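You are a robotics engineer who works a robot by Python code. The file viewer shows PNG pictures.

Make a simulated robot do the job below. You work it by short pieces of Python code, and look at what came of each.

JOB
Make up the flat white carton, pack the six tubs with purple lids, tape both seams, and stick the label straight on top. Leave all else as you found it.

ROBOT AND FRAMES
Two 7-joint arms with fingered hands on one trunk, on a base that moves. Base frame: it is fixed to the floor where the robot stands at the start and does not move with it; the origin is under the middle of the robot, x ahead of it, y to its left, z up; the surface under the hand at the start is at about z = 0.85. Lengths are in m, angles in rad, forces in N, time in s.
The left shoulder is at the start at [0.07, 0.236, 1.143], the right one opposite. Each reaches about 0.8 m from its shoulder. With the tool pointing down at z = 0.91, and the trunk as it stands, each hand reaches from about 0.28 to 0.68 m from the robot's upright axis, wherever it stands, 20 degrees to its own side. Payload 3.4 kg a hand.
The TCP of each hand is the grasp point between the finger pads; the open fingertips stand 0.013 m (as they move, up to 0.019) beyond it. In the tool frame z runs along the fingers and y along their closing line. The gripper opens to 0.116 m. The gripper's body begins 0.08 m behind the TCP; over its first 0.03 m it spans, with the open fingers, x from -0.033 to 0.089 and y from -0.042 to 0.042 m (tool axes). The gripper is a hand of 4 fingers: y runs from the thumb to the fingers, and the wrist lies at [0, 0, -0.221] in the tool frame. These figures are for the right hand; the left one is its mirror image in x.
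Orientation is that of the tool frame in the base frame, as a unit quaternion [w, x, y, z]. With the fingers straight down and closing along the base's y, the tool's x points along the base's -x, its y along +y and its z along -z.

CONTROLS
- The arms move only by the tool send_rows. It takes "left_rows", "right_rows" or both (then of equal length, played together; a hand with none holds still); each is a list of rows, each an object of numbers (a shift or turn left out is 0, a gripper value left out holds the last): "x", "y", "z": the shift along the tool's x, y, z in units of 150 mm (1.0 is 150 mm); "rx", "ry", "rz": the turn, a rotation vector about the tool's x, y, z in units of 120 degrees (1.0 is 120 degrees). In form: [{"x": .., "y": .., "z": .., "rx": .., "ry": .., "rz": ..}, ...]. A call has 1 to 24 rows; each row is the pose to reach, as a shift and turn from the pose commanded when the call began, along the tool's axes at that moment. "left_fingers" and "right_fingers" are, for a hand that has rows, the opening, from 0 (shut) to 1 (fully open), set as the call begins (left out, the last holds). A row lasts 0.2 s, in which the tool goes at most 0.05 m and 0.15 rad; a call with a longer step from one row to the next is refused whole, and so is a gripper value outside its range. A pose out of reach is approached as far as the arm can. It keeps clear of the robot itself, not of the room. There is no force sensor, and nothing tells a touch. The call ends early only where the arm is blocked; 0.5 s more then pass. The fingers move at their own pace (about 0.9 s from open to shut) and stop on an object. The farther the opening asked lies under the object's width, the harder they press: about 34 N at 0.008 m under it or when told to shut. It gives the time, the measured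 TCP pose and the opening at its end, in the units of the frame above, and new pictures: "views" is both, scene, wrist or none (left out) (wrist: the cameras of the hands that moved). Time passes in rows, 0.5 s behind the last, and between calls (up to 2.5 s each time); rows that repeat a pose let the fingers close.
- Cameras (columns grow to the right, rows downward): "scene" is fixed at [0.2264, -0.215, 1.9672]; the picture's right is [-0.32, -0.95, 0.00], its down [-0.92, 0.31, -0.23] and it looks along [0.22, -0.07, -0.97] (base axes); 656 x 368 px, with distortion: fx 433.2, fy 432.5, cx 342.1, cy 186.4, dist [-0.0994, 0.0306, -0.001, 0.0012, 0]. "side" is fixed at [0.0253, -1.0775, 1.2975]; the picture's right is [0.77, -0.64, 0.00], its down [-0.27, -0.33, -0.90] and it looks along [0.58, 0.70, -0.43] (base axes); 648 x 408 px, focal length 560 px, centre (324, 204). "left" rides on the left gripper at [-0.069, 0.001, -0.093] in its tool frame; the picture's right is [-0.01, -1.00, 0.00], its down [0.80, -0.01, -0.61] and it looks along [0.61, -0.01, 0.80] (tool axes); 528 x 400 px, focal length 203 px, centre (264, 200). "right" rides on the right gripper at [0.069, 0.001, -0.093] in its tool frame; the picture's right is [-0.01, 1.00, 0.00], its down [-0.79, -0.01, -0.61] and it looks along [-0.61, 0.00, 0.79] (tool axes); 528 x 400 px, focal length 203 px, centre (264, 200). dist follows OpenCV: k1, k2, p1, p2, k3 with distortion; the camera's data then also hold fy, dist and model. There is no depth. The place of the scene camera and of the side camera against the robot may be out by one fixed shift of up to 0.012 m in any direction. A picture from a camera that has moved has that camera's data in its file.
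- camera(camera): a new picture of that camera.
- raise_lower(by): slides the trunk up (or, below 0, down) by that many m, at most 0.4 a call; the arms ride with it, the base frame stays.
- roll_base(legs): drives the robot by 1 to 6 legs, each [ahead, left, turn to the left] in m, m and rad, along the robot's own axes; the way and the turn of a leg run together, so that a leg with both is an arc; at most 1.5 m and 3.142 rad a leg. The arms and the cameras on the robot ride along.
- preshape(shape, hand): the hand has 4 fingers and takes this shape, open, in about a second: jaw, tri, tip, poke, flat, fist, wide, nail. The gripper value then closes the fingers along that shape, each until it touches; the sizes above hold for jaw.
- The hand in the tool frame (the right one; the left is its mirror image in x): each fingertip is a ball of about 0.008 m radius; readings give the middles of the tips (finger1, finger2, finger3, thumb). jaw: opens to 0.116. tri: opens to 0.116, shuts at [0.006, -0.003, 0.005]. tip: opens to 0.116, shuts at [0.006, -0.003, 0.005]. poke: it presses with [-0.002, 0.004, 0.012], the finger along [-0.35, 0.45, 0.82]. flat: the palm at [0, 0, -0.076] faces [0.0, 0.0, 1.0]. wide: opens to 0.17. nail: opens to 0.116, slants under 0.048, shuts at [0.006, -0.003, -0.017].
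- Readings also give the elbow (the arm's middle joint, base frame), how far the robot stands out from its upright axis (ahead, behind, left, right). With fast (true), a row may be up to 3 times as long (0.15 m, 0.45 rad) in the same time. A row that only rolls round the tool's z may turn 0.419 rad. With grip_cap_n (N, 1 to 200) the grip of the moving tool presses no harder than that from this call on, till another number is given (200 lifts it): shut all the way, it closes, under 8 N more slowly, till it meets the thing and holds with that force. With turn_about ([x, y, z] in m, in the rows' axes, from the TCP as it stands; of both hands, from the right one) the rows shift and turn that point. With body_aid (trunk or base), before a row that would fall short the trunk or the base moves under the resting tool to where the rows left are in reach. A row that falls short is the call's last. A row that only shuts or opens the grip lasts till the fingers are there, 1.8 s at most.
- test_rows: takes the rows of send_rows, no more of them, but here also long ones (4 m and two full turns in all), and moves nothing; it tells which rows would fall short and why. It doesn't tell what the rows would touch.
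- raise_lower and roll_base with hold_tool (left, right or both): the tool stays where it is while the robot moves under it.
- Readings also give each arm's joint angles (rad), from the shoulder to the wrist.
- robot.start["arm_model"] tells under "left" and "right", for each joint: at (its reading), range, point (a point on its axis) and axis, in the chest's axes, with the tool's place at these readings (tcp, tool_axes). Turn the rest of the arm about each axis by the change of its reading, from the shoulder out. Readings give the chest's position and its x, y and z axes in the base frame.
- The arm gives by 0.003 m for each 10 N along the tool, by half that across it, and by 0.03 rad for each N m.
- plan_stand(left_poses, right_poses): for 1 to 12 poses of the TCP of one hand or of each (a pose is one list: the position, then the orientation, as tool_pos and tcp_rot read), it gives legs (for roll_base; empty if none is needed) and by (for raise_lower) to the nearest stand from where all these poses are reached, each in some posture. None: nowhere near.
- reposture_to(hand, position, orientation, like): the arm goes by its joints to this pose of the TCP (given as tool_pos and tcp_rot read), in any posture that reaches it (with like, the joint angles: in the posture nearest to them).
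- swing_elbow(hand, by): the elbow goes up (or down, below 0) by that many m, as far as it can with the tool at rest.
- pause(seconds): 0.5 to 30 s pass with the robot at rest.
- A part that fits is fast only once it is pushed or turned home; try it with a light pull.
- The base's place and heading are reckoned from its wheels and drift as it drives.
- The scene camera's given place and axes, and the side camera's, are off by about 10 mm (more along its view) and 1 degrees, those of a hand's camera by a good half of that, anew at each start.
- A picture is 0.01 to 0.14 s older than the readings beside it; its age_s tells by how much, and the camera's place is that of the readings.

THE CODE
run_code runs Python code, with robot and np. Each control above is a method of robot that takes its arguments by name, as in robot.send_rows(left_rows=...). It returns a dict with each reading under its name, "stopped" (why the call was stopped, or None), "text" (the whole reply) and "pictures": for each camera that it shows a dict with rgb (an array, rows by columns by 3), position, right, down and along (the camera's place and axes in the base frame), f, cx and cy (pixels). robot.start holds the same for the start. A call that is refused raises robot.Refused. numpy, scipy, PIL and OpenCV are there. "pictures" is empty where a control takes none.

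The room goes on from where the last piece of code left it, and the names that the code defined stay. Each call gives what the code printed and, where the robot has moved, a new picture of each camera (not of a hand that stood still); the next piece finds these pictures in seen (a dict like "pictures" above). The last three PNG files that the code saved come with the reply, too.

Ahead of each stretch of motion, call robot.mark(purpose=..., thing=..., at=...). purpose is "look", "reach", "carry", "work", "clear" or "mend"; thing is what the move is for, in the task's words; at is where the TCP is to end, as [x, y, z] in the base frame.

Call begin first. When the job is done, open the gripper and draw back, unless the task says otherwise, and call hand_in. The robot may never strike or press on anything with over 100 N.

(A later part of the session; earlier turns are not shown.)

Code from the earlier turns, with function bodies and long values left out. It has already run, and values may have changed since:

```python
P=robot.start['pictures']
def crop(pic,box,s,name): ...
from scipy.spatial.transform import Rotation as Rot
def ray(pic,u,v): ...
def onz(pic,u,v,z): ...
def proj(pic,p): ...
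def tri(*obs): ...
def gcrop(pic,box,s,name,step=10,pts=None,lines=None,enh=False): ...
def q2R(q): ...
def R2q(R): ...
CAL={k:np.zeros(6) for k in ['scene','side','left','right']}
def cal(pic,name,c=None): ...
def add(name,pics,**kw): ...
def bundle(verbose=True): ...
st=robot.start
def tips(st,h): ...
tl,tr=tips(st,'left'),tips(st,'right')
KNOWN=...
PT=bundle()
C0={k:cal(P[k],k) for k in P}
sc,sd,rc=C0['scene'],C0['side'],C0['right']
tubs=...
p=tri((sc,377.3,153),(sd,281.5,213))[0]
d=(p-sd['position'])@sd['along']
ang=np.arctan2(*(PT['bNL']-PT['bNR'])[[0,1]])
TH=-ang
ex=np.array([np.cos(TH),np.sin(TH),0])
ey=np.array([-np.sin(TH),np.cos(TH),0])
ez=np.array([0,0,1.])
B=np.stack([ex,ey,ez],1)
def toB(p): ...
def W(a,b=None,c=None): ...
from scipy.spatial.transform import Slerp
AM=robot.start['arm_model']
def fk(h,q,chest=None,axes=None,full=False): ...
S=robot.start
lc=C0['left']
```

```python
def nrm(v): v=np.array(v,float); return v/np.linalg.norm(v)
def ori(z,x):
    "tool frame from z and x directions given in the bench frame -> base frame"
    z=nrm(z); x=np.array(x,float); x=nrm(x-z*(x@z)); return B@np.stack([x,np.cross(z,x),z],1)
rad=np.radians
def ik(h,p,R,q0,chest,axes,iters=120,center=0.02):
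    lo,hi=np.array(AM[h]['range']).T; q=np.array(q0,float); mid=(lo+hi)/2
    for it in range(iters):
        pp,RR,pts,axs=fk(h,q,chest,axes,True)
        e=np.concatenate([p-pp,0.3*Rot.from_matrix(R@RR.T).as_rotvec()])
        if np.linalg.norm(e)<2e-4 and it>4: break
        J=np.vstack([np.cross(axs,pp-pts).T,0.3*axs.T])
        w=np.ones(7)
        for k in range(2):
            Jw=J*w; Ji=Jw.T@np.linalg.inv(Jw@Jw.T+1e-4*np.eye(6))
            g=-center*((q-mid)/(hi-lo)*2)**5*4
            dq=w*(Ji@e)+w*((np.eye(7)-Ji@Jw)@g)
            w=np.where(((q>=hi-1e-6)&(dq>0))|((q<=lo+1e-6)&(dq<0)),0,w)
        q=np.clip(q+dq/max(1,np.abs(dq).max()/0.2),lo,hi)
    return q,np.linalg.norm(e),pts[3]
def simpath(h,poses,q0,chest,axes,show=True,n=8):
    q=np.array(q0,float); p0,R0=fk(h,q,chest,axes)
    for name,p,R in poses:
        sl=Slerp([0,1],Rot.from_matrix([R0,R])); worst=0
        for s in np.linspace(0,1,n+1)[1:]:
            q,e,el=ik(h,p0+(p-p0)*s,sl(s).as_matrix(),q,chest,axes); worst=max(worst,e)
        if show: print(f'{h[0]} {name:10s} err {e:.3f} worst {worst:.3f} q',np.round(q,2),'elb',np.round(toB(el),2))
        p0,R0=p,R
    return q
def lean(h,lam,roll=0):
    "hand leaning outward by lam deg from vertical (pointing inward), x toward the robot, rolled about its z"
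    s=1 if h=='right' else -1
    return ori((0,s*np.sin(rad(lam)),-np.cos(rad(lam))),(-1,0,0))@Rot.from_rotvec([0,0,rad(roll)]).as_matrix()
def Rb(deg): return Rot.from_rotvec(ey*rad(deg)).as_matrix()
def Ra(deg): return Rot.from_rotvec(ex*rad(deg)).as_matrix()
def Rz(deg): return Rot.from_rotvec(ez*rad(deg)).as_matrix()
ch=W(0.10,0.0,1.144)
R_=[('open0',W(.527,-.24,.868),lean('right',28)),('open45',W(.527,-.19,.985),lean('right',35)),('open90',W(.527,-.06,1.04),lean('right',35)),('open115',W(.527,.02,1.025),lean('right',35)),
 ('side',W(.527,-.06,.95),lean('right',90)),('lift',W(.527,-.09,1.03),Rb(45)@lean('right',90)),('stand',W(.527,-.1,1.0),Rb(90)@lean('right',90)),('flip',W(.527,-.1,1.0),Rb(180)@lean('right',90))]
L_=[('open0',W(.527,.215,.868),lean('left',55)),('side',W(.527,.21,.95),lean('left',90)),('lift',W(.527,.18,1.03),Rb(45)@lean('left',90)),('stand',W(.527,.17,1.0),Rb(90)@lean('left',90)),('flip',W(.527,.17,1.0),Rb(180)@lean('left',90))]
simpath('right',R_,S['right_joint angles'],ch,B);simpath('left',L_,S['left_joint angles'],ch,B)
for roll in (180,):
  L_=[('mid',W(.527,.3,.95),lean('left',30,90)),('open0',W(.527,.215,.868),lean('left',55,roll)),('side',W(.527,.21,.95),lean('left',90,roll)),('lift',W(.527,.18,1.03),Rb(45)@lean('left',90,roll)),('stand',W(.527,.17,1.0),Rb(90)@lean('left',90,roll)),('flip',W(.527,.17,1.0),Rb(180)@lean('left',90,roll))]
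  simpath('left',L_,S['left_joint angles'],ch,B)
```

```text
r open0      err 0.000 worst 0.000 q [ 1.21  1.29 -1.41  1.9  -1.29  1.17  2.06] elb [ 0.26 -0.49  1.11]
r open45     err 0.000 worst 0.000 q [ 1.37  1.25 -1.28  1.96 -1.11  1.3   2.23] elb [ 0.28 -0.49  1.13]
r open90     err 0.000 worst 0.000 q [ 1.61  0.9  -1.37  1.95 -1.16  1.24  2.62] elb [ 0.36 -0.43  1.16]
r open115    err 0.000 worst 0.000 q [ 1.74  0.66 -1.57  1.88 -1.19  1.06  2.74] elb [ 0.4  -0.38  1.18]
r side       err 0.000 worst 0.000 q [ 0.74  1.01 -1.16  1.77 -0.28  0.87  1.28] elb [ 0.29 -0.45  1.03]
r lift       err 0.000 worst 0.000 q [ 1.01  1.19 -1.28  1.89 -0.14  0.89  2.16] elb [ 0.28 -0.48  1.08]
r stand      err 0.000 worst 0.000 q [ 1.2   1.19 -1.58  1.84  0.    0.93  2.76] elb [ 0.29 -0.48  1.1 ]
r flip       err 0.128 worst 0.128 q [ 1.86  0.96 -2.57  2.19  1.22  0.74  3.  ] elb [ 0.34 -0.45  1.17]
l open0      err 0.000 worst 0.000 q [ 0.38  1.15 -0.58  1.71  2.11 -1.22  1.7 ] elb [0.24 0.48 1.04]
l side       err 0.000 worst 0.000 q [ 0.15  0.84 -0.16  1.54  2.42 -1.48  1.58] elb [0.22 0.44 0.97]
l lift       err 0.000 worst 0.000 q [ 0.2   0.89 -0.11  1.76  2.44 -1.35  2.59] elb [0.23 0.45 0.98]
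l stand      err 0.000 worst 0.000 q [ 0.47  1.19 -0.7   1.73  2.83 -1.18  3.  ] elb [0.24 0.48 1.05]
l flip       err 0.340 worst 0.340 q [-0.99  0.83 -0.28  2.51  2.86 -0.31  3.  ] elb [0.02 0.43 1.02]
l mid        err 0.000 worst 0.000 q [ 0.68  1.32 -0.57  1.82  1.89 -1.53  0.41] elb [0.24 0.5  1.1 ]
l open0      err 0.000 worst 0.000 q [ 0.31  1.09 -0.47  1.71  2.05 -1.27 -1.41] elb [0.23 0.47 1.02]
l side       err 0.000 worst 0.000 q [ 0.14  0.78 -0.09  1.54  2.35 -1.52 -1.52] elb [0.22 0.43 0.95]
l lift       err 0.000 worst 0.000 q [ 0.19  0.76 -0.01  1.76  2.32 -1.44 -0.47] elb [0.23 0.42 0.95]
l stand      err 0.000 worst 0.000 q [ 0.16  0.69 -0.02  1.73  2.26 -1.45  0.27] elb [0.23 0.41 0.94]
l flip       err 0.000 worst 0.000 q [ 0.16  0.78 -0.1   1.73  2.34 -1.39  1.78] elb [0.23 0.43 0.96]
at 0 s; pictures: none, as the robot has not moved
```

```python
def gunR(al):  # columns u,v,w in base frame, gun in use with the handle al deg above +b
    a=rad(al); u=-np.array([0,np.cos(a),np.sin(a)]); w=np.array([-1.,0,0]); return B@np.stack([u,np.cross(w,u),w],1)
G_lie=B@np.array([[0,-1,0],[1,0,0],[0,0,1.]]).T
def toolInGun(phi,side):
    c,s=np.cos(rad(phi)),np.sin(rad(phi)); z=np.array([s,0,-c]); x=side*np.array([c,0,s]); return np.stack([x,np.cross(z,x),z],1)
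gp=np.array([-0.195,0.029,0.003])
for phi,side,q0,dz in [(30,1,[1.2,1.29,-1.41,1.9,-1.29,1.17,0.5],0.0),(30,1,[1.2,1.29,-1.41,1.9,-1.29,1.17,0.5],0.1),(30,-1,[0.38,1.15,-0.58,1.71,2.11,-1.22,0.1],0.0),(30,-1,[1.2,1.29,-1.41,1.9,-1.29,1.17,2.8],0.0),(0,1,[1.2,1.29,-1.41,1.9,-1.29,1.17,0.5],0.0)]:
    print(phi,side,dz)
    T=toolInGun(phi,side)
    def gpose(n,b,z,al,a=0.53): G=gunR(al); return (n,W(a,b,z)+G@gp,G@T)
    L_=[('pick',W(.713,.085,.89),G_lie@T),('up',W(.66,.15,1.12),G_lie@T),gpose('hover',0.0,1.12,50),gpose('start',-0.10,1.0,100),gpose('edge',-0.09,1.06,70),gpose('end',.17,1.06,60),gpose('down',.19,1.0,10),gpose('cut',.19,1.0,50),gpose('Tstart',-0.1,.91,100),gpose('Tend',0.17,.97,60),gpose('Tdown',.19,.91,10)]
    simpath('left',L_,q0,ch+[0,0,dz],B)
```

```text
30 1 0.0
l pick       err 0.000 worst 0.000 q [ 1.38  0.36 -1.39  0.83 -1.3   1.31  0.39] elb [0.43 0.31 1.1 ]
l up         err 0.000 worst 0.000 q [ 1.78  0.62 -1.36  1.11 -1.11  1.66  0.61] elb [0.4  0.37 1.2 ]
l hover      err 0.000 worst 0.000 q [ 2.2   1.01 -1.26  2.3  -1.76  1.34  0.28] elb [0.3  0.45 1.25]
l start      err 0.000 worst 0.000 q [ 2.41 -0.32 -1.65  1.43 -1.75  1.62  0.04] elb [0.34 0.12 1.33]
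l edge       err 0.000 worst 0.000 q [ 2.41  0.31 -1.52  1.97 -1.8   1.47  0.38] elb [0.35 0.29 1.35]
l end        err 0.000 worst 0.000 q [ 2.16  1.54 -1.31  2.4  -1.59  1.22 -0.28] elb [0.19 0.51 1.17]
l down       err 0.000 worst 0.000 q [ 2.09  2.3  -2.08  2.22 -0.7   0.57 -1.33] elb [0.03 0.46 1.05]
l cut        err 0.000 worst 0.000 q [ 1.39  2.05 -0.94  2.5  -1.41  0.62 -0.52] elb [0.07 0.49 1.18]
l Tstart     err 0.000 worst 0.031 q [ 2.19 -0.36 -1.71  1.55 -1.94  1.66  0.22] elb [0.37 0.11 1.28]
l Tend       err 0.022 worst 0.032 q [ 1.51  1.72 -0.96  2.51 -1.72  0.96 -0.3 ] elb [0.15 0.51 1.16]
l Tdown      err 0.000 worst 0.024 q [ 2.15  2.31 -2.38  2.1  -0.52  0.55 -1.76] elb [0.04 0.45 1.03]
30 1 0.1
l pick       err 0.000 worst 0.000 q [ 1.23  0.22 -1.39  0.55 -1.31  1.21  0.18] elb [0.43 0.27 1.16]
l up         err 0.000 worst 0.000 q [ 1.56  0.71 -1.34  1.28 -1.2   1.5   0.59] elb [0.39 0.39 1.25]
l hover      err 0.012 worst 0.012 q [ 1.96  1.09 -1.31  2.51 -2.02  1.28  0.42] elb [0.3  0.46 1.31]
l start      err 0.000 worst 0.002 q [ 2.24 -0.38 -1.76  1.55 -1.89  1.6   0.26] elb [0.36 0.11 1.39]
l edge       err 0.000 worst 0.000 q [ 2.32  0.28 -1.68  2.18 -2.    1.42  0.65] elb [0.37 0.28 1.43]
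l end        err 0.026 worst 0.032 q [ 1.3   1.76 -0.81  2.51 -1.73  0.89 -0.3 ] elb [0.14 0.51 1.27]
l down       err 0.000 worst 0.027 q [ 2.17  2.32 -2.41  2.08 -0.52  0.56 -1.79] elb [0.04 0.45 1.13]
l cut        err 0.019 worst 0.019 q [ 0.65  2.27 -0.85  2.51 -1.39 -0.06 -0.68] elb [0.08 0.46 1.38]
l Tstart     err 0.208 worst 0.208 q [-1.15  2.57  1.31  2.4   0.77 -1.28 -2.96] elb [0.39 0.36 1.34]
l Tend       err 0.048 worst 0.159 q [ 0.27  2.26 -0.41  2.51  0.15 -0.22 -2.17] elb [0.15 0.45 1.41]
l Tdown      err 0.000 worst 0.037 q [ 0.33  1.68 -1.33  1.85 -2.06 -0.91 -0.01] elb [0.17 0.51 1.25]
30 -1 0.0
l pick       err 0.000 worst 0.000 q [ 1.23  0.3  -1.01  0.83  1.51 -1.45  0.4 ] elb [0.42 0.29 1.07]
l up         err 0.000 worst 0.000 q [ 1.61  0.57 -1.03  1.11  1.8  -1.79  0.66] elb [0.41 0.36 1.17]
l hover      err 0.000 worst 0.000 q [ 2.02  0.96 -1.07  2.3   1.33 -1.44  0.26] elb [0.32 0.45 1.23]
l start      err 0.000 worst 0.000 q [ 2.35 -0.32 -1.6   1.43  1.32 -1.67  0.03] elb [0.35 0.12 1.32]
l edge       err 0.000 worst 0.000 q [ 2.34  0.31 -1.46  1.97  1.3  -1.52  0.37] elb [0.36 0.29 1.34]
l end        err 0.000 worst 0.000 q [ 2.1   1.54 -1.24  2.4   1.55 -1.23 -0.28] elb [0.19 0.51 1.17]
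l down       err 0.000 worst 0.000 q [ 2.17  2.32 -2.11  2.22  2.35 -0.6  -1.26] elb [0.04 0.45 1.04]
l cut        err 0.000 worst 0.000 q [ 1.76  1.97 -1.25  2.5   1.63 -0.78 -0.49] elb [0.09 0.5  1.14]
l Tstart     err 0.000 worst 0.031 q [ 2.1  -0.35 -1.67  1.55  1.11 -1.73  0.18] elb [0.38 0.11 1.27]
l Tend       err 0.022 worst 0.031 q [ 1.43  1.73 -0.89  2.51  1.43 -0.94 -0.3 ] elb [0.15 0.51 1.17]
l Tdown      err 0.000 worst 0.024 q [ 2.25  2.39 -2.4   2.1   2.44 -0.61 -1.62] elb [0.04 0.44 1.01]
30 -1 0.0
l pick       err 0.036 worst 0.036 q [ 1.77  0.21 -2.57  0.79 -0.    1.06  3.  ] elb [0.44 0.28 1.17]
l up         err 0.081 worst 0.081 q [ 2.21  0.39 -2.57  0.85 -0.06  1.5   3.  ] elb [0.39 0.32 1.28]
l hover      err 0.132 worst 0.132 q [ 2.97  0.81 -2.57  2.09 -1.32  0.32  3.  ] elb [0.22 0.42 1.34]
l start      err 0.025 worst 0.141 q [ 2.97 -0.4  -2.03  1.44 -1.06  1.12  3.  ] elb [0.22 0.1  1.38]
l edge       err 0.072 worst 0.072 q [ 2.97  0.18 -2.1   1.72 -1.03  0.91  3.  ] elb [0.23 0.26 1.41]
l end        err 0.000 worst 0.072 q [ 2.29  1.54 -1.44  2.4  -1.59  1.22  2.86] elb [0.19 0.51 1.17]
l down       err 0.000 worst 0.000 q [ 2.08  2.29 -2.07  2.22 -0.69  0.56  1.8 ] elb [0.03 0.46 1.05]
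l cut        err 0.000 worst 0.000 q [ 1.12  2.17 -0.75  2.5  -1.26  0.46  2.55] elb [0.05 0.47 1.22]
l Tstart     err 0.009 worst 0.031 q [ 1.61 -0.37 -1.4   1.53 -2.61  2.01  3.  ] elb [0.41 0.11 1.16]
l Tend       err 0.022 worst 0.031 q [ 0.32  1.17  0.35  2.51 -1.88  1.38  2.73] elb [0.22 0.49 1.06]
l Tdown      err 0.000 worst 0.024 q [-0.35  0.25  0.81  2.1  -1.41  1.16  1.92] elb [0.1  0.32 0.89]
0 1 0.0
l pick       err 0.000 worst 0.000 q [ 1.51  0.06 -1.58  0.62 -1.59  1.51  0.56] elb [0.44 0.22 1.13]
l up         err 0.000 worst 0.000 q [ 1.98  0.35 -1.63  0.97 -1.29  1.85  0.65] elb [0.41 0.3  1.25]
l hover      err 0.000 worst 0.000 q [ 2.51  0.78 -1.69  2.5  -2.29  1.6   0.86] elb [0.3  0.41 1.32]
l start      err 0.000 worst 0.000 q [ 2.5  -0.39 -1.83  1.71 -2.15  1.66  0.41] elb [0.32 0.1  1.33]
l edge       err 0.000 worst 0.000 q [ 2.57  0.08 -1.76  2.11 -2.18  1.67  0.83] elb [0.32 0.23 1.37]
l end        err 0.058 worst 0.058 q [ 1.8   1.41 -1.09  2.51 -2.3   1.28  0.12] elb [0.23 0.5  1.17]
l down       err 0.017 worst 0.076 q [ 2.29  2.55 -2.38  2.51 -2.53  0.28  0.16] elb [0.02 0.4  0.99]
l cut        err 0.077 worst 0.077 q [ 1.74  1.89 -1.52  2.51 -2.66  0.58  0.33] elb [0.11 0.5  1.14]
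l Tstart     err 0.000 worst 0.094 q [ 1.91 -0.4  -1.85  1.71 -2.67  1.96  0.3 ] elb [0.4  0.1  1.22]
l Tend       err 0.095 worst 0.095 q [ 2.73  1.42 -2.57  2.51 -2.86  0.98  0.51] elb [0.21 0.5  1.19]
l Tdown      err 0.018 worst 0.122 q [ 2.22  2.57 -2.57  2.38 -2.86  0.07  0.34] elb [0.01 0.4  0.99]
at 0 s; pictures: none, as the robot has not moved
```

```python
CMD={h:(np.array(S[h+'_tool_pos']),q2R(S[h+'_tcp_rot'])) for h in('left','right')}
def meas(h,s=None):
    s=S if s is None else s
    return np.array(s[h+'_tool_pos']),q2R(s[h+'_tcp_rot'])
def sync(*hs):
    for h in hs or ('left','right'): CMD[h]=meas(h)
def dense(keys,n=40,blend=0.5):
    "keys: list of (p,R); polyline, corners rounded; returns P (N,3), R list; n samples per segment"
    K=len(keys); s=np.linspace(0,K-1,(K-1)*n+1)
    Pk=np.array([k[0] for k in keys]); Pp=np.stack([np.interp(s,np.arange(K),Pk[:,i]) for i in range(3)],1)
    Q=Slerp(np.arange(K),Rot.from_matrix([k[1] for k in keys]))(s).as_quat()
    for i in range(1,len(Q)):
        if Q[i]@Q[i-1]<0: Q[i]=-Q[i]
    w=int(n*blend/2)
    if w>0 and K>2:
        def sm(X):
            Xe=np.vstack([2*X[0]-X[w:0:-1],X,2*X[-1]-X[-2:-w-2:-1]]); k=np.ones(2*w+1)/(2*w+1)
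            return np.stack([np.convolve(Xe[:,i],k,'valid') for i in range(X.shape[1])],1)
        Pp=sm(Pp);Q=sm(Q)
    return Pp,Rot.from_quat(Q)
def plan(left=None,right=None,v=0.04,w=0.13,blend=0.5,ease=True,nmin=1):
    D={}
    ks={h:k for h,k in(('left',left),('right',right)) if k is not None}
    N=int(np.lcm.reduce([len(k) for k in ks.values()])); N*=max(1,240//N)
    for h,k in ks.items(): D[h]=dense([CMD[h]]+list(k),N//len(k),blend)
    c=np.zeros(N)
    for h,(Pp,Rr) in D.items():
        c=np.maximum(c,np.maximum(np.linalg.norm(np.diff(Pp,axis=0),axis=1)/v,(Rr[:-1].inv()*Rr[1:]).magnitude()/w))
    c=np.concatenate([[0],np.cumsum(c+1e-9)]); T=c[-1]
    n=max(nmin,int(np.ceil(T+(1.0 if ease and T>1.5 else 0))))
    wt=np.ones(n)
    if ease and T>1.5 and n>=3: wt[0]=0.6;wt[-1]=0.45
    t=np.cumsum(wt)/wt.sum()*T; idx=np.interp(t,c,np.arange(N+1)); idx[-1]=N
    out={}
    for h,(Pp,Rr) in D.items():
        pp=np.stack([np.interp(idx,np.arange(N+1),Pp[:,i]) for i in range(3)],1); rr=Slerp(np.arange(N+1),Rr)(idx).as_matrix()
        out[h]=list(zip(pp,rr))
    return out
def rows(h,poses):
    p0,R0=CMD[h]; o=[]
    for p,R in poses:
        d=R0.T@(p-p0)/0.15; r=Rot.from_matrix(R0.T@R).as_rotvec()/rad(120)
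        o.append(dict(x=float(d[0]),y=float(d[1]),z=float(d[2]),rx=float(r[0]),ry=float(r[1]),rz=float(r[2])))
    return o
def status(hs=('left','right')):
    for h in hs:
        p,R=meas(h); dp=toB(p-CMD[h][0])*1000; dr=toB(Rot.from_matrix(R@CMD[h][1].T).as_rotvec())
        print(h[0].upper(),'B',toB(p),'err mm',np.round(dp,1),'rot',np.round(dr,3),'open',S[h+'_opening'],'q',np.round(S[h+'_joint angles'],2),'elb',np.round(toB(S[h+'_elbow']),2))
    print('t',S['time_s'],'stopped',S['stopped'],'chest',toB(S['chest position']))
LOG=[]
def run(pl,lf=None,rf=None,hold=0,quiet=False,**kw):
    global S
    pl={h:list(v)+[v[-1]]*hold for h,v in pl.items()}
    n=len(next(iter(pl.values()))); k=int(np.ceil(n/24)); m=int(np.ceil(n/k))
    for i in range(0,n,m):
        a=dict(kw)
        for h,v in pl.items(): a[h+'_rows']=rows(h,v[i:i+m])
        if i==0:
            if lf is not None: a['left_fingers']=float(lf)
            if rf is not None: a['right_fingers']=float(rf)
        S=robot.send_rows(**a); LOG.append(S)
        if S['stopped']:
            print('STOPPED',S['text']); sync(*pl.keys()); status(); raise RuntimeError('stopped')
        for h,v in pl.items(): CMD[h]=v[i:i+m][-1]
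    if not quiet: print(n,'rows'); status(pl.keys())
    return S
def test(pl):
    n=len(next(iter(pl.values()))); ii=sorted(set(np.linspace(0,n-1,min(n,24)).round().astype(int)))
    r=robot.test_rows(**{h+'_rows':rows(h,[v[i] for i in ii]) for h,v in pl.items()}); print(n,'rows:',r['text'][:700]); return r
def mark(purpose,thing,at): robot.mark(purpose=purpose,thing=thing,at=[float(x) for x in at])
def op(g): return float(np.clip(g/0.116,0,1))
def chest(): return np.array(S['chest position']),np.array(S['chest axes']).T
q=simpath('left',[('pre',W(.527,.27,.97),lean('left',45))],[1.0,1.29,-1.2,1.9,-1.29,1.17,2.0],*chest())
L_=[('open0',W(.527,.215,.868),lean('left',55)),('side',W(.527,.21,.95),lean('left',90)),('lift',W(.527,.21,1.03),Rb(-45)@lean('left',90)),('stand',W(.56,.21,1.0),Rb(-90)@lean('left',90))]
simpath('left',L_,q,*chest())
R_=[('open0',W(.527,-.24,.868),lean('right',28)),('open45',W(.527,-.19,.985),lean('right',35)),('open90',W(.527,-.06,1.04),lean('right',35)),('open115',W(.527,.02,1.025),lean('right',35)),
 ('side',W(.527,-.06,.95),lean('right',90)),('lift',W(.527,-.06,1.03),Rb(-45)@lean('right',90)),('stand',W(.56,-.06,1.0),Rb(-90)@lean('right',90))]
simpath('right',R_,S['right_joint angles'],*chest())
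q0=np.array(S['left_joint angles'])
for s in np.linspace(0,1,6): print(toB(fk('left',q0+(q-q0)*s)[0]))
qL=q
```

```text
l pre        err 0.000 worst 0.000 q [ 1.04  1.21 -0.92  1.41 -1.01  1.49 -1.34] elb [0.23 0.47 1.1 ]
l open0      err 0.000 worst 0.000 q [ 0.83  1.1  -1.    1.34 -0.87  1.25 -1.57] elb [0.23 0.45 1.06]
l side       err 0.000 worst 0.000 q [ 0.68  1.   -0.82  1.14 -0.35  1.47 -1.8 ] elb [0.23 0.44 1.03]
l lift       err 0.000 worst 0.000 q [ 0.63  1.05 -0.57  1.31 -0.44  1.44 -2.34] elb [0.22 0.45 1.04]
l stand      err 0.000 worst 0.000 q [ 0.63  0.63 -0.09  1.04 -0.98  1.71 -3.  ] elb [0.26 0.37 0.98]
r open0      err 0.000 worst 0.000 q [ 1.3   0.78 -1.4   1.28 -1.29  1.32  1.89] elb [ 0.24 -0.43  1.09]
r open45     err 0.000 worst 0.000 q [ 1.48  0.77 -1.37  1.36 -1.12  1.41  2.04] elb [ 0.25 -0.43  1.13]
r open90     err 0.000 worst 0.000 q [ 1.66  0.5  -1.46  1.34 -1.08  1.32  2.3 ] elb [ 0.29 -0.37  1.17]
r open115    err 0.000 worst 0.000 q [ 1.7   0.29 -1.56  1.25 -1.06  1.19  2.37] elb [ 0.31 -0.32  1.18]
r side       err 0.000 worst 0.000 q [ 0.94  0.53 -1.12  1.13 -0.46  1.16  1.41] elb [ 0.24 -0.38  1.01]
r lift       err 0.000 worst 0.000 q [ 0.97  0.58 -0.97  1.3  -0.58  1.12  0.87] elb [ 0.24 -0.39  1.02]
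r stand      err 0.000 worst 0.000 q [ 0.97  0.4  -0.88  1.   -0.69  1.27  0.02] elb [ 0.26 -0.35  1.01]
[0.4389 0.3082 0.997 ]
[0.619  0.3312 1.0444]
[0.7058 0.34   1.1663]
[0.6901 0.2696 1.2223]
[0.6236 0.2061 1.1264]
[0.527 0.27  0.97 ]
at 0 s; pictures: none, as the robot has not moved
```

```python
def leanH(h,lam,roll=0): return lean(h,lam,roll+(180 if h=='left' else 0))   # camera toward the robot at roll 0
pre=(W(.527,.265,.96),leanH('left',48))
q=simpath('left',[('pre',*pre)],[1.04,1.21,-0.92,1.41,-1.01,1.49,1.8],*chest())
for s in np.linspace(0,1,6): print(toB(fk('left',q0+(q-q0)*s)[0]))
mark('reach','flat white carton, left fold',W(.527,.215,.869))
S=robot.reposture_to(hand='left',position=[float(x) for x in pre[0]],orientation=R2q(pre[1]),like=[float(x) for x in q])
print(S['text'])
CMD['left']=pre; status()
```

```text
l pre        err 0.000 worst 0.000 q [ 1.06  1.23 -1.01  1.39 -0.92  1.44  1.74] elb [0.22 0.47 1.1 ]
[0.4389 0.3082 0.997 ]
[0.6156 0.3303 1.0361]
[0.7066 0.3408 1.147 ]
[0.6978 0.2752 1.201 ]
[0.6308 0.2104 1.1125]
[0.527 0.265 0.96 ]
time_s: 3.8
left_tool_pos: [0.5006, 0.3159, 0.9583]
left_tcp_rot: [0.408, 0.912, 0.043, 0.018]
left_opening: 0.1159
left_shape: jaw
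left_fingertips: [[-0.0194, 0.066, 0.0054], [0.0188, 0.0661, 0.0044], [0.0187, -0.0661, 0.0048], [-0.0192, -0.0665, 0.0053]]
left_joint angles: [1.086, 1.234, -1.047, 1.395, -0.906, 1.435, 1.737]
left_elbow: [0.174, 0.4845, 1.1026]
right_tool_pos: [0.4596, -0.1137, 1.0781]
right_tcp_rot: [-0.001, 0.0, 1.0, 0.0]
right_opening: 0.116
right_shape: jaw
right_fingertips: [[0.0191, 0.0654, 0.0055], [-0.0183, 0.0655, 0.0047], [-0.0183, -0.0664, 0.0051], [0.0189, -0.0664, 0.0059]]
right_joint angles: [1.63, 0.531, -1.154, 1.644, -1.482, 2.012, 2.716]
right_elbow: [0.3206, -0.3522, 1.1696]
trunk travel left (down, up): [-0.65, 0.29]
robot x, y, heading: [0.0003, -0.0044, 0.006]
stands out: [0.533, 0.263, 0.556, 0.424]
chest position: [0.0039, 0.0013, 1.1437]
chest axes: [[1.0, 0.0, -0.0029], [0.0, 1.0, -0.001], [0.0029, 0.001, 1.0]]
L B [0.5286 0.2665 0.9583] err mm [ 1.6  1.5 -1.7] rot [-0.003  0.002 -0.003] open 0.1159 q [ 1.09  1.23 -1.05  1.4  -0.91  1.44  1.74] elb [0.22 0.47 1.1 ]
R B [ 0.4466 -0.1572  1.0781] err mm [-0.2 -0.1  0.1] rot [0. 0. 0.] open 0.116 q [ 1.63  0.53 -1.15  1.64 -1.48  2.01  2.72] elb [ 0.29 -0.38  1.17]
t 3.8 stopped None chest [0.004  0.0009 1.1437]
at 4 s; pictures: scene, left, side
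```

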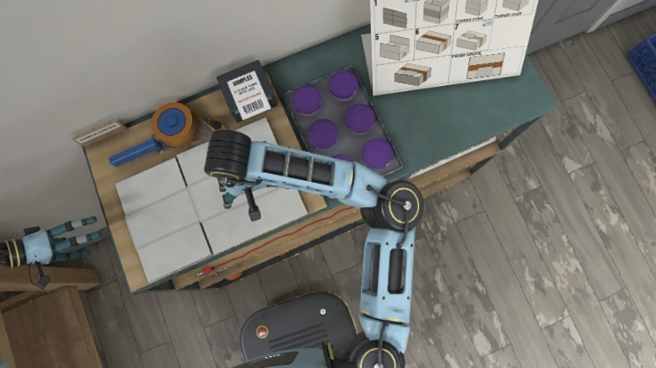

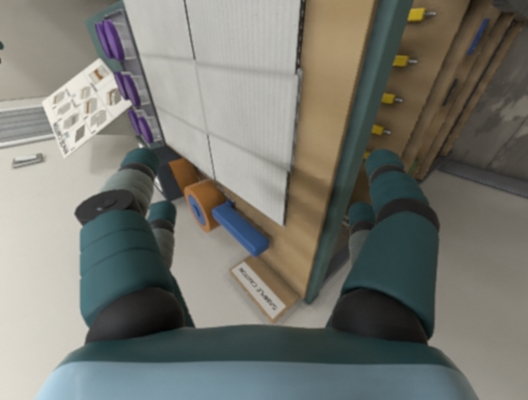

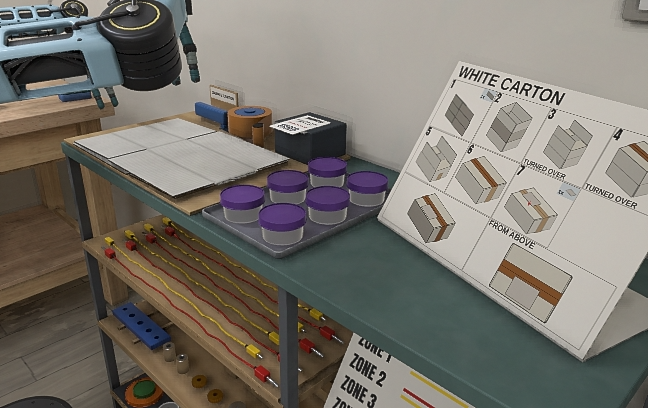

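```python
P1=dict(seen); S1=S
C1={k:cal(P1[k],k) for k in P1}
gcrop(C1['left'],(110,0,350,330),4.5,'a.png',pts=list(PT.values()))
gcrop(C1['scene'],(0,190,140,300),9,'b.png',pts=tips(S,'left'))
gcrop(C1['side'],(60,70,140,125),12,'c.png',pts=tips(S,'left'))
print(proj(C1['scene'],tips(S,'left')),proj(C1['side'],tips(S,'left')))
for n in PT: print(n,proj(C1['left'],PT[n])[0].round(1))
```

```text
[[ 98.1849 234.7163]
 [ 92.9455 219.4268]
 [ 82.3789 239.043 ]
 [ 86.8662 253.078 ]] [[110.2041  71.1148]
 [125.0904  68.6307]
 [113.5929 101.3978]
 [ 99.5311 104.172 ]]
NR [119.   -6.2]
FR [164.  143.1]
FL [282.7 228.4]
NL [ 311.7 -102.2]
sni [194.7  61.2]
sfi [206.8 135.1]
sno [177.5 -36. ]
sfo [213.5 180.6]
bNR [121.1  -1.4]
bNL [ 412.5 -154.1]
wLN [299.3  76.7]
wLF [290.7 172.9]
wRN [136.3  53.7]
wRF [152.5 106.2]
lNL [145.8 153. ]
lNR [135.8 143.4]
lFR [149.2 181.3]
lFL [159.3 193.2]
roller [167.1 169.5]
hub [193.2 212.8]
cardL [133.3 102.2]
cardR [95.6 57.7]
at 4 s; pictures: a.png, b.png, c.png
```

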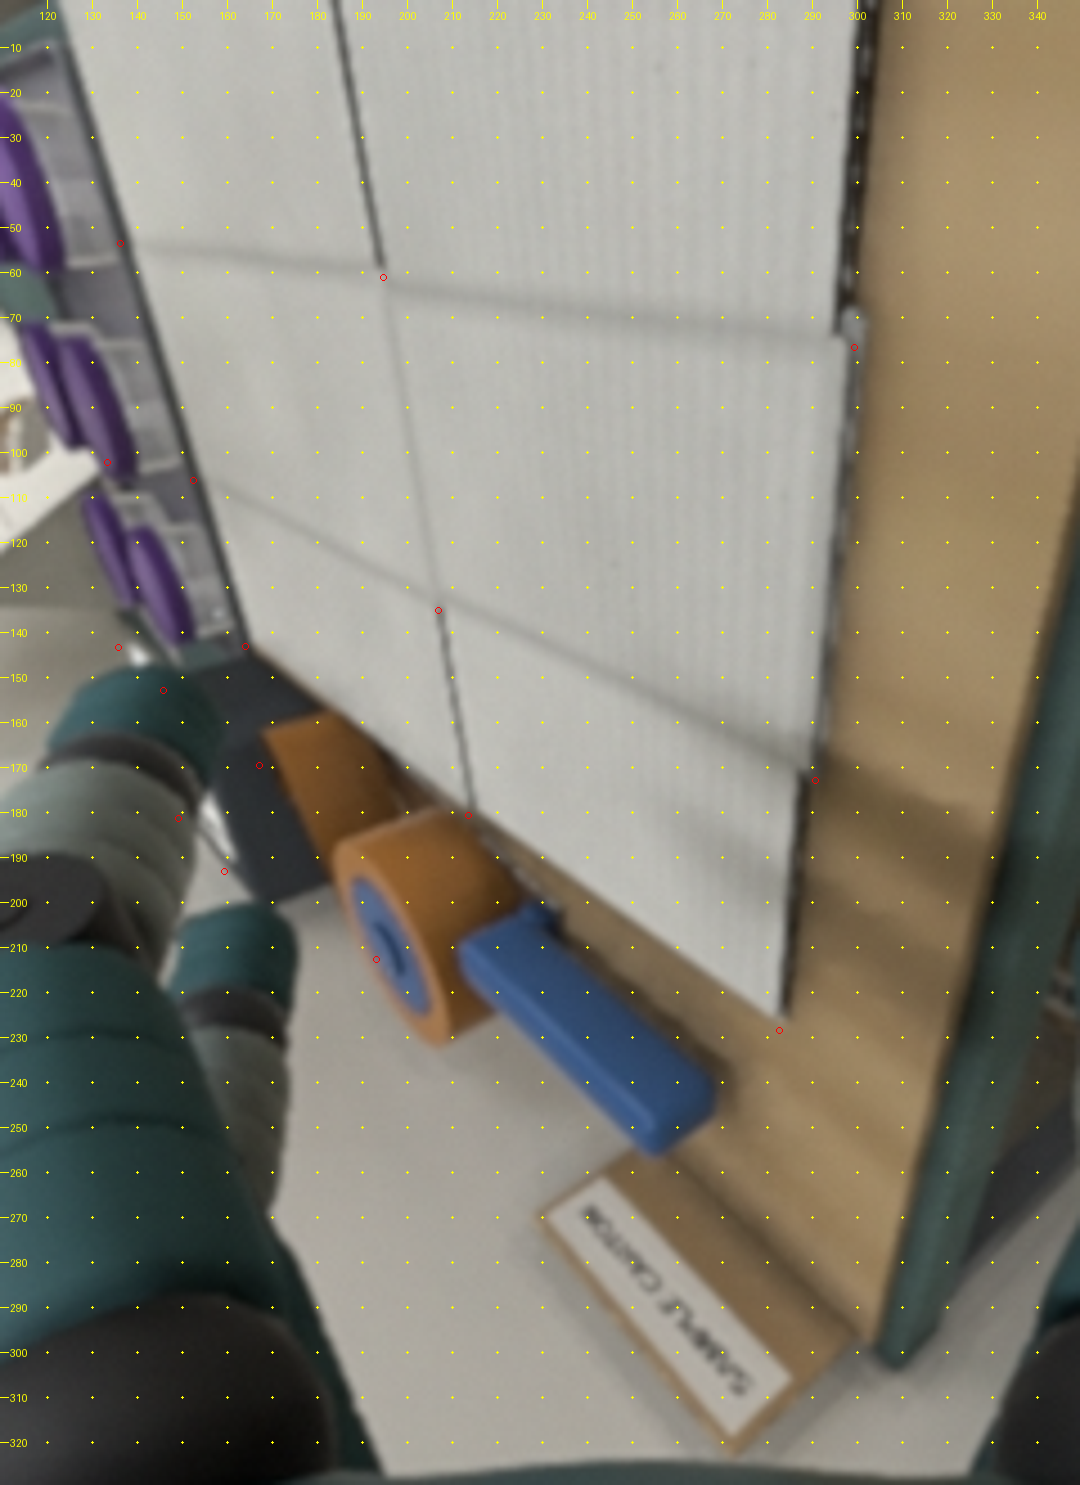

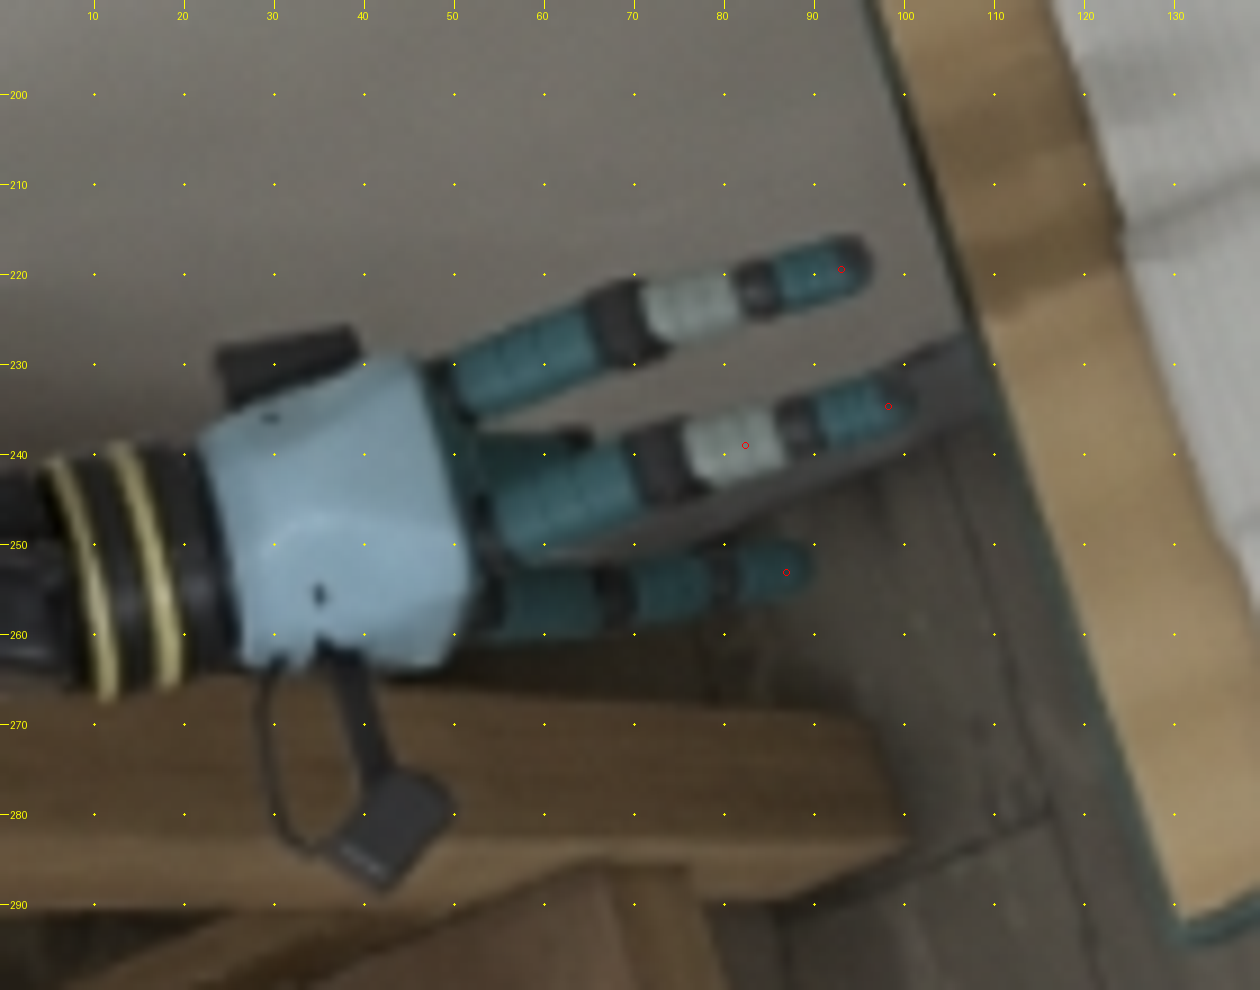

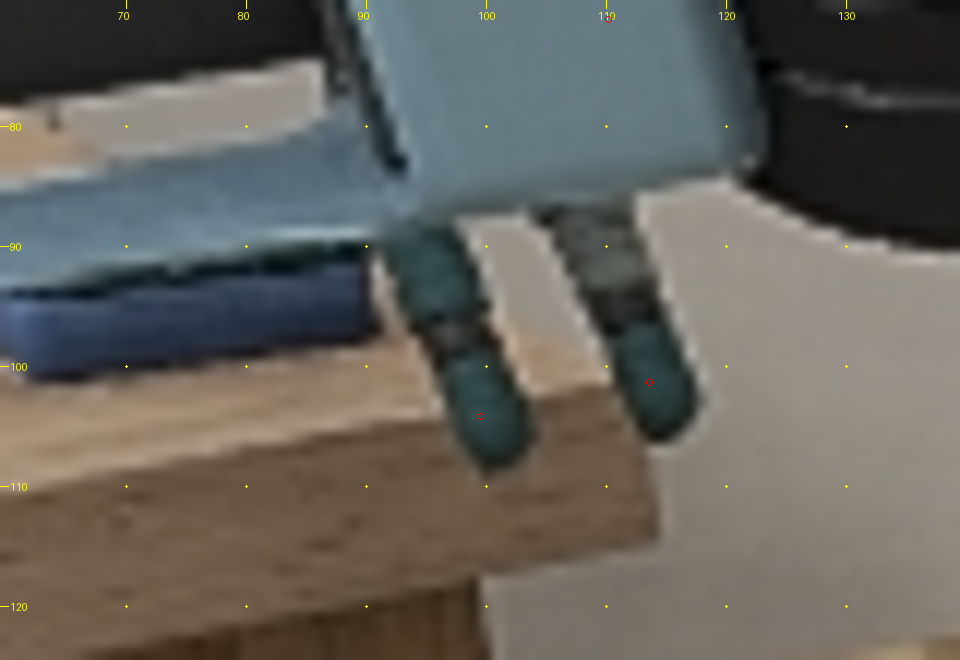

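```python
for n,uv in dict(FL=(283,225.7),sni=(194,59),sfi=(206.8,134.5),sfo=(214.5,181),wLN=(298,74.5),wLF=(289.5,171.5),FR=(164.5,144),wRN=(137.5,53.5),wRF=(153.5,106)).items(): add(n,P1,left=uv)
t1=tips(S1,'left')
KNOWN+=[('scene',P1['scene'],98,234.8,t1[0],.6),('scene',P1['scene'],93,219.3,t1[1],.6),('scene',P1['scene'],87,252.5,t1[3],.6),('side',P1['side'],114.2,102.6,t1[2],.6),('side',P1['side'],100.5,105,t1[3],.6)]
PT=bundle(False)
for n in PT: print(n,toB(PT[n]))
print(CAL)
pl=plan(left=[(W(.527,.24,.92),leanH('left',53)),(W(.527,.221,.884),leanH('left',55))],
        right=[(W(.51,-.225,.98),leanH('right',20)),(W(.527,-.238,.892),leanH('right',28))])
test(pl)
mark('reach','flat white carton, both folded edges',W(.527,-.2324,.876))
run(pl,lf=0,rf=op(.02))
for h in('left','right'): print(toB(tips(S,h)))
```

```text
NR [ 0.3856 -0.233   0.8705]
FR [ 0.6708 -0.2335  0.8706]
FL [0.6642 0.2027 0.8633]
NL [0.3877 0.2019 0.8635]
sni [0.4756 0.0255 0.8705]
sfi [0.5783 0.0255 0.87  ]
sno [0.3879 0.0241 0.8708]
sfo [0.6682 0.0262 0.8705]
bNR [ 0.3856 -0.2867  0.855 ]
bNL [0.3849 0.2537 0.8565]
wLN [0.4796 0.2058 0.864 ]
wLF [0.5738 0.2063 0.864 ]
wRN [ 0.4752 -0.2361  0.8707]
wRF [ 0.5789 -0.2376  0.8698]
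lNL [ 0.6618 -0.1774  0.931 ]
lNR [ 0.6616 -0.2547  0.9317]
lFR [ 0.7746 -0.2543  0.9352]
lFL [ 0.7759 -0.1772  0.9341]
roller [ 0.684  -0.1105  0.9132]
hub [ 0.7432 -0.0049  0.9151]
cardL [ 0.6189 -0.5272  0.8504]
cardR [ 0.5084 -0.9369  0.8523]
{'scene': array([ 0.0038,  0.0048,  0.0112, -0.0206,  0.0078, -0.0028]), 'side': array([ 0.0008,  0.0012, -0.0088, -0.0014,  0.0068, -0.0169]), 'left': array([ 0.0021,  0.0023, -0.0024, -0.0012, -0.0053,  0.0005]), 'right': array([-0.0038,  0.0012, -0.0052,  0.0019,  0.0092,  0.0043])}
7 rows: every row is in reach
left fingertips at the last pose, as now bent (base frame): [[0.489, 0.227, 0.935], [0.526, 0.23, 0.935], [0.519, 0.306, 0.827], [0.481, 0.302, 0.827]]
right fingertips at the last pose, as now bent (base frame): [[0.523, -0.129, 0.92], [0.56, -0.125, 0.92], [0.572, -0.241, 0.858], [0.534, -0.245, 0.858]]
7 rows
L B [0.527  0.2313 0.8933] err mm [-0.  10.3  9.3] rot [ 0.031 -0.005  0.01 ] open 0.0569 q [ 0.89  1.15 -1.01  1.37 -0.88  1.28  1.63] elb [0.23 0.46 1.07]
R B [ 0.5271 -0.2401  0.8947] err mm [ 0.1 -2.1  2.7] rot [-0.001 -0.004  0.002] open 0.0194 q [ 1.23  0.77 -1.22  1.29 -1.38  1.44  1.92] elb [ 0.24 -0.43  1.08]
t 6.7 stopped None chest [-0.0012  0.0034  1.1434]
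[[0.508  0.2087 0.9152]
 [0.5463 0.208  0.9152]
 [0.546  0.2518 0.8595]
 [0.508  0.252  0.858 ]]
[[ 0.5082 -0.2221  0.8988]
 [ 0.5463 -0.2217  0.8984]
 [ 0.546  -0.2533  0.8821]
 [ 0.5084 -0.2541  0.8816]]
at 7 s; pictures: scene, right, left, side
```

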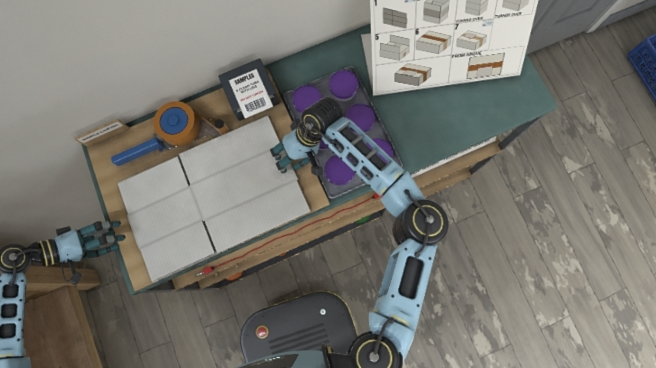

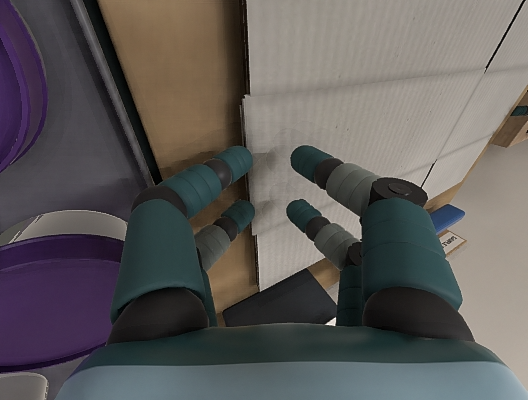

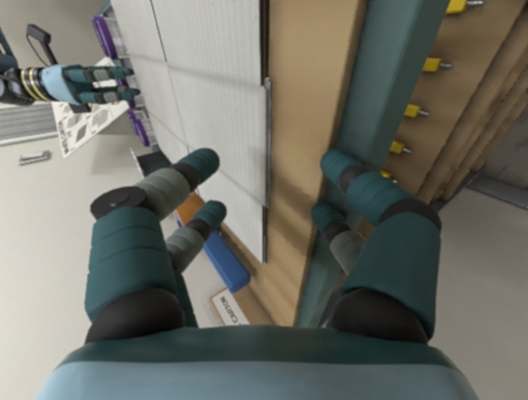

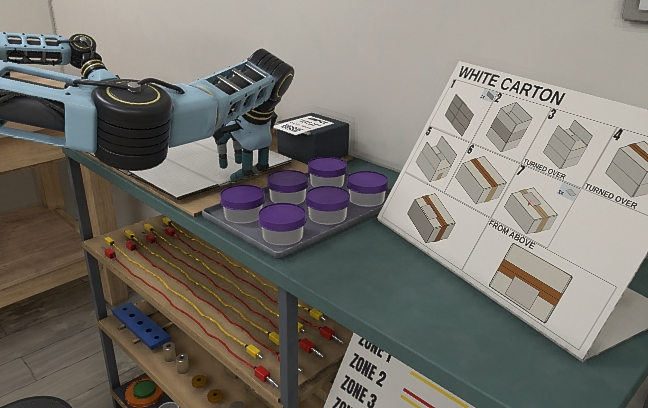

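```python
P2=dict(seen); S2=S
mark('mend','left hand off the work board edge',W(.527,.232,.918))
run(plan(left=[(W(.527,.236,.918),leanH('left',55))],v=0.02),lf=op(.066))
run(plan(left=[(W(.527,.222,.912),leanH('left',55))],nmin=4),lf=0)
print(toB(tips(S,'left')))
```

```text
3 rows
L B [0.526  0.2361 0.9175] err mm [-1.   0.1 -0.5] rot [0.    0.001 0.001] open 0.0659 q [ 0.9   1.18 -0.98  1.39 -0.84  1.33  1.64] elb [0.22 0.46 1.08]
t 8.7 stopped None chest [ 0.003  -0.0008  1.1431]
4 rows
L B [0.5272 0.2212 0.9122] err mm [ 0.2 -0.8  0.2] rot [0.003 0.001 0.001] open 0.0274 q [ 0.9   1.17 -0.99  1.41 -0.85  1.29  1.65] elb [0.23 0.46 1.07]
t 10.1 stopped None chest [ 0.0031 -0.0009  1.1431]
[[0.5081 0.2048 0.9276]
 [0.5459 0.2042 0.9278]
 [0.5458 0.2304 0.8913]
 [0.5082 0.2299 0.8915]]
at 10 s; pictures: scene, left, side
```

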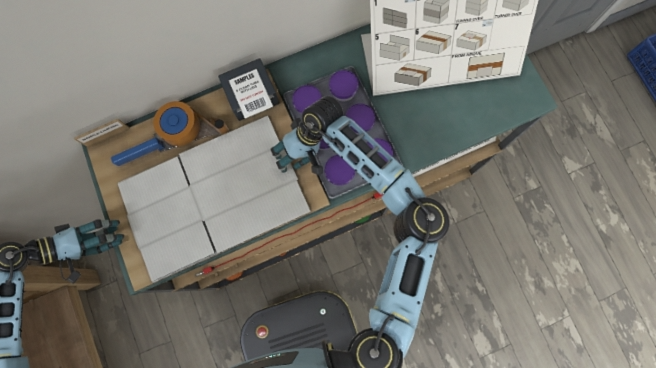

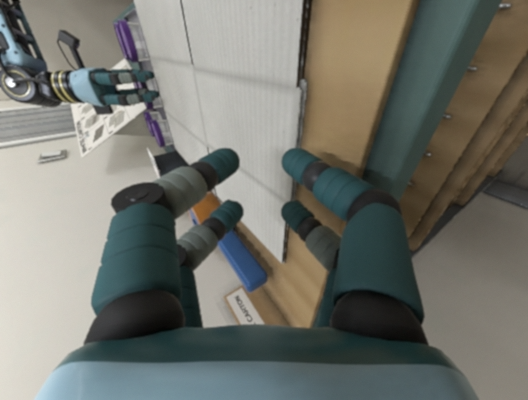

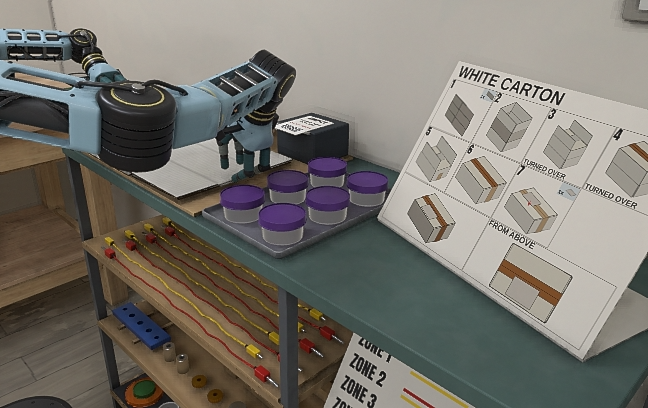

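```python
r=robot.camera(camera='left'); print(r['text'])
P3=dict(seen); P3['left']=r['pictures']['left']; P3['right']=robot.camera(camera='right')['pictures']['right']
C3={k:cal(P3[k],k) for k in P3}
gcrop(C3['right'],(150,0,528,340),4,'a.png',pts=list(PT.values()))
gcrop(C3['left'],(150,0,430,330),4,'b.png',pts=list(PT.values()))
gcrop(C3['scene'],(60,50,350,300),5,'c.png',pts=list(PT.values()))
```

```text
taken
at 11 s; pictures: a.png, b.png, c.png
```

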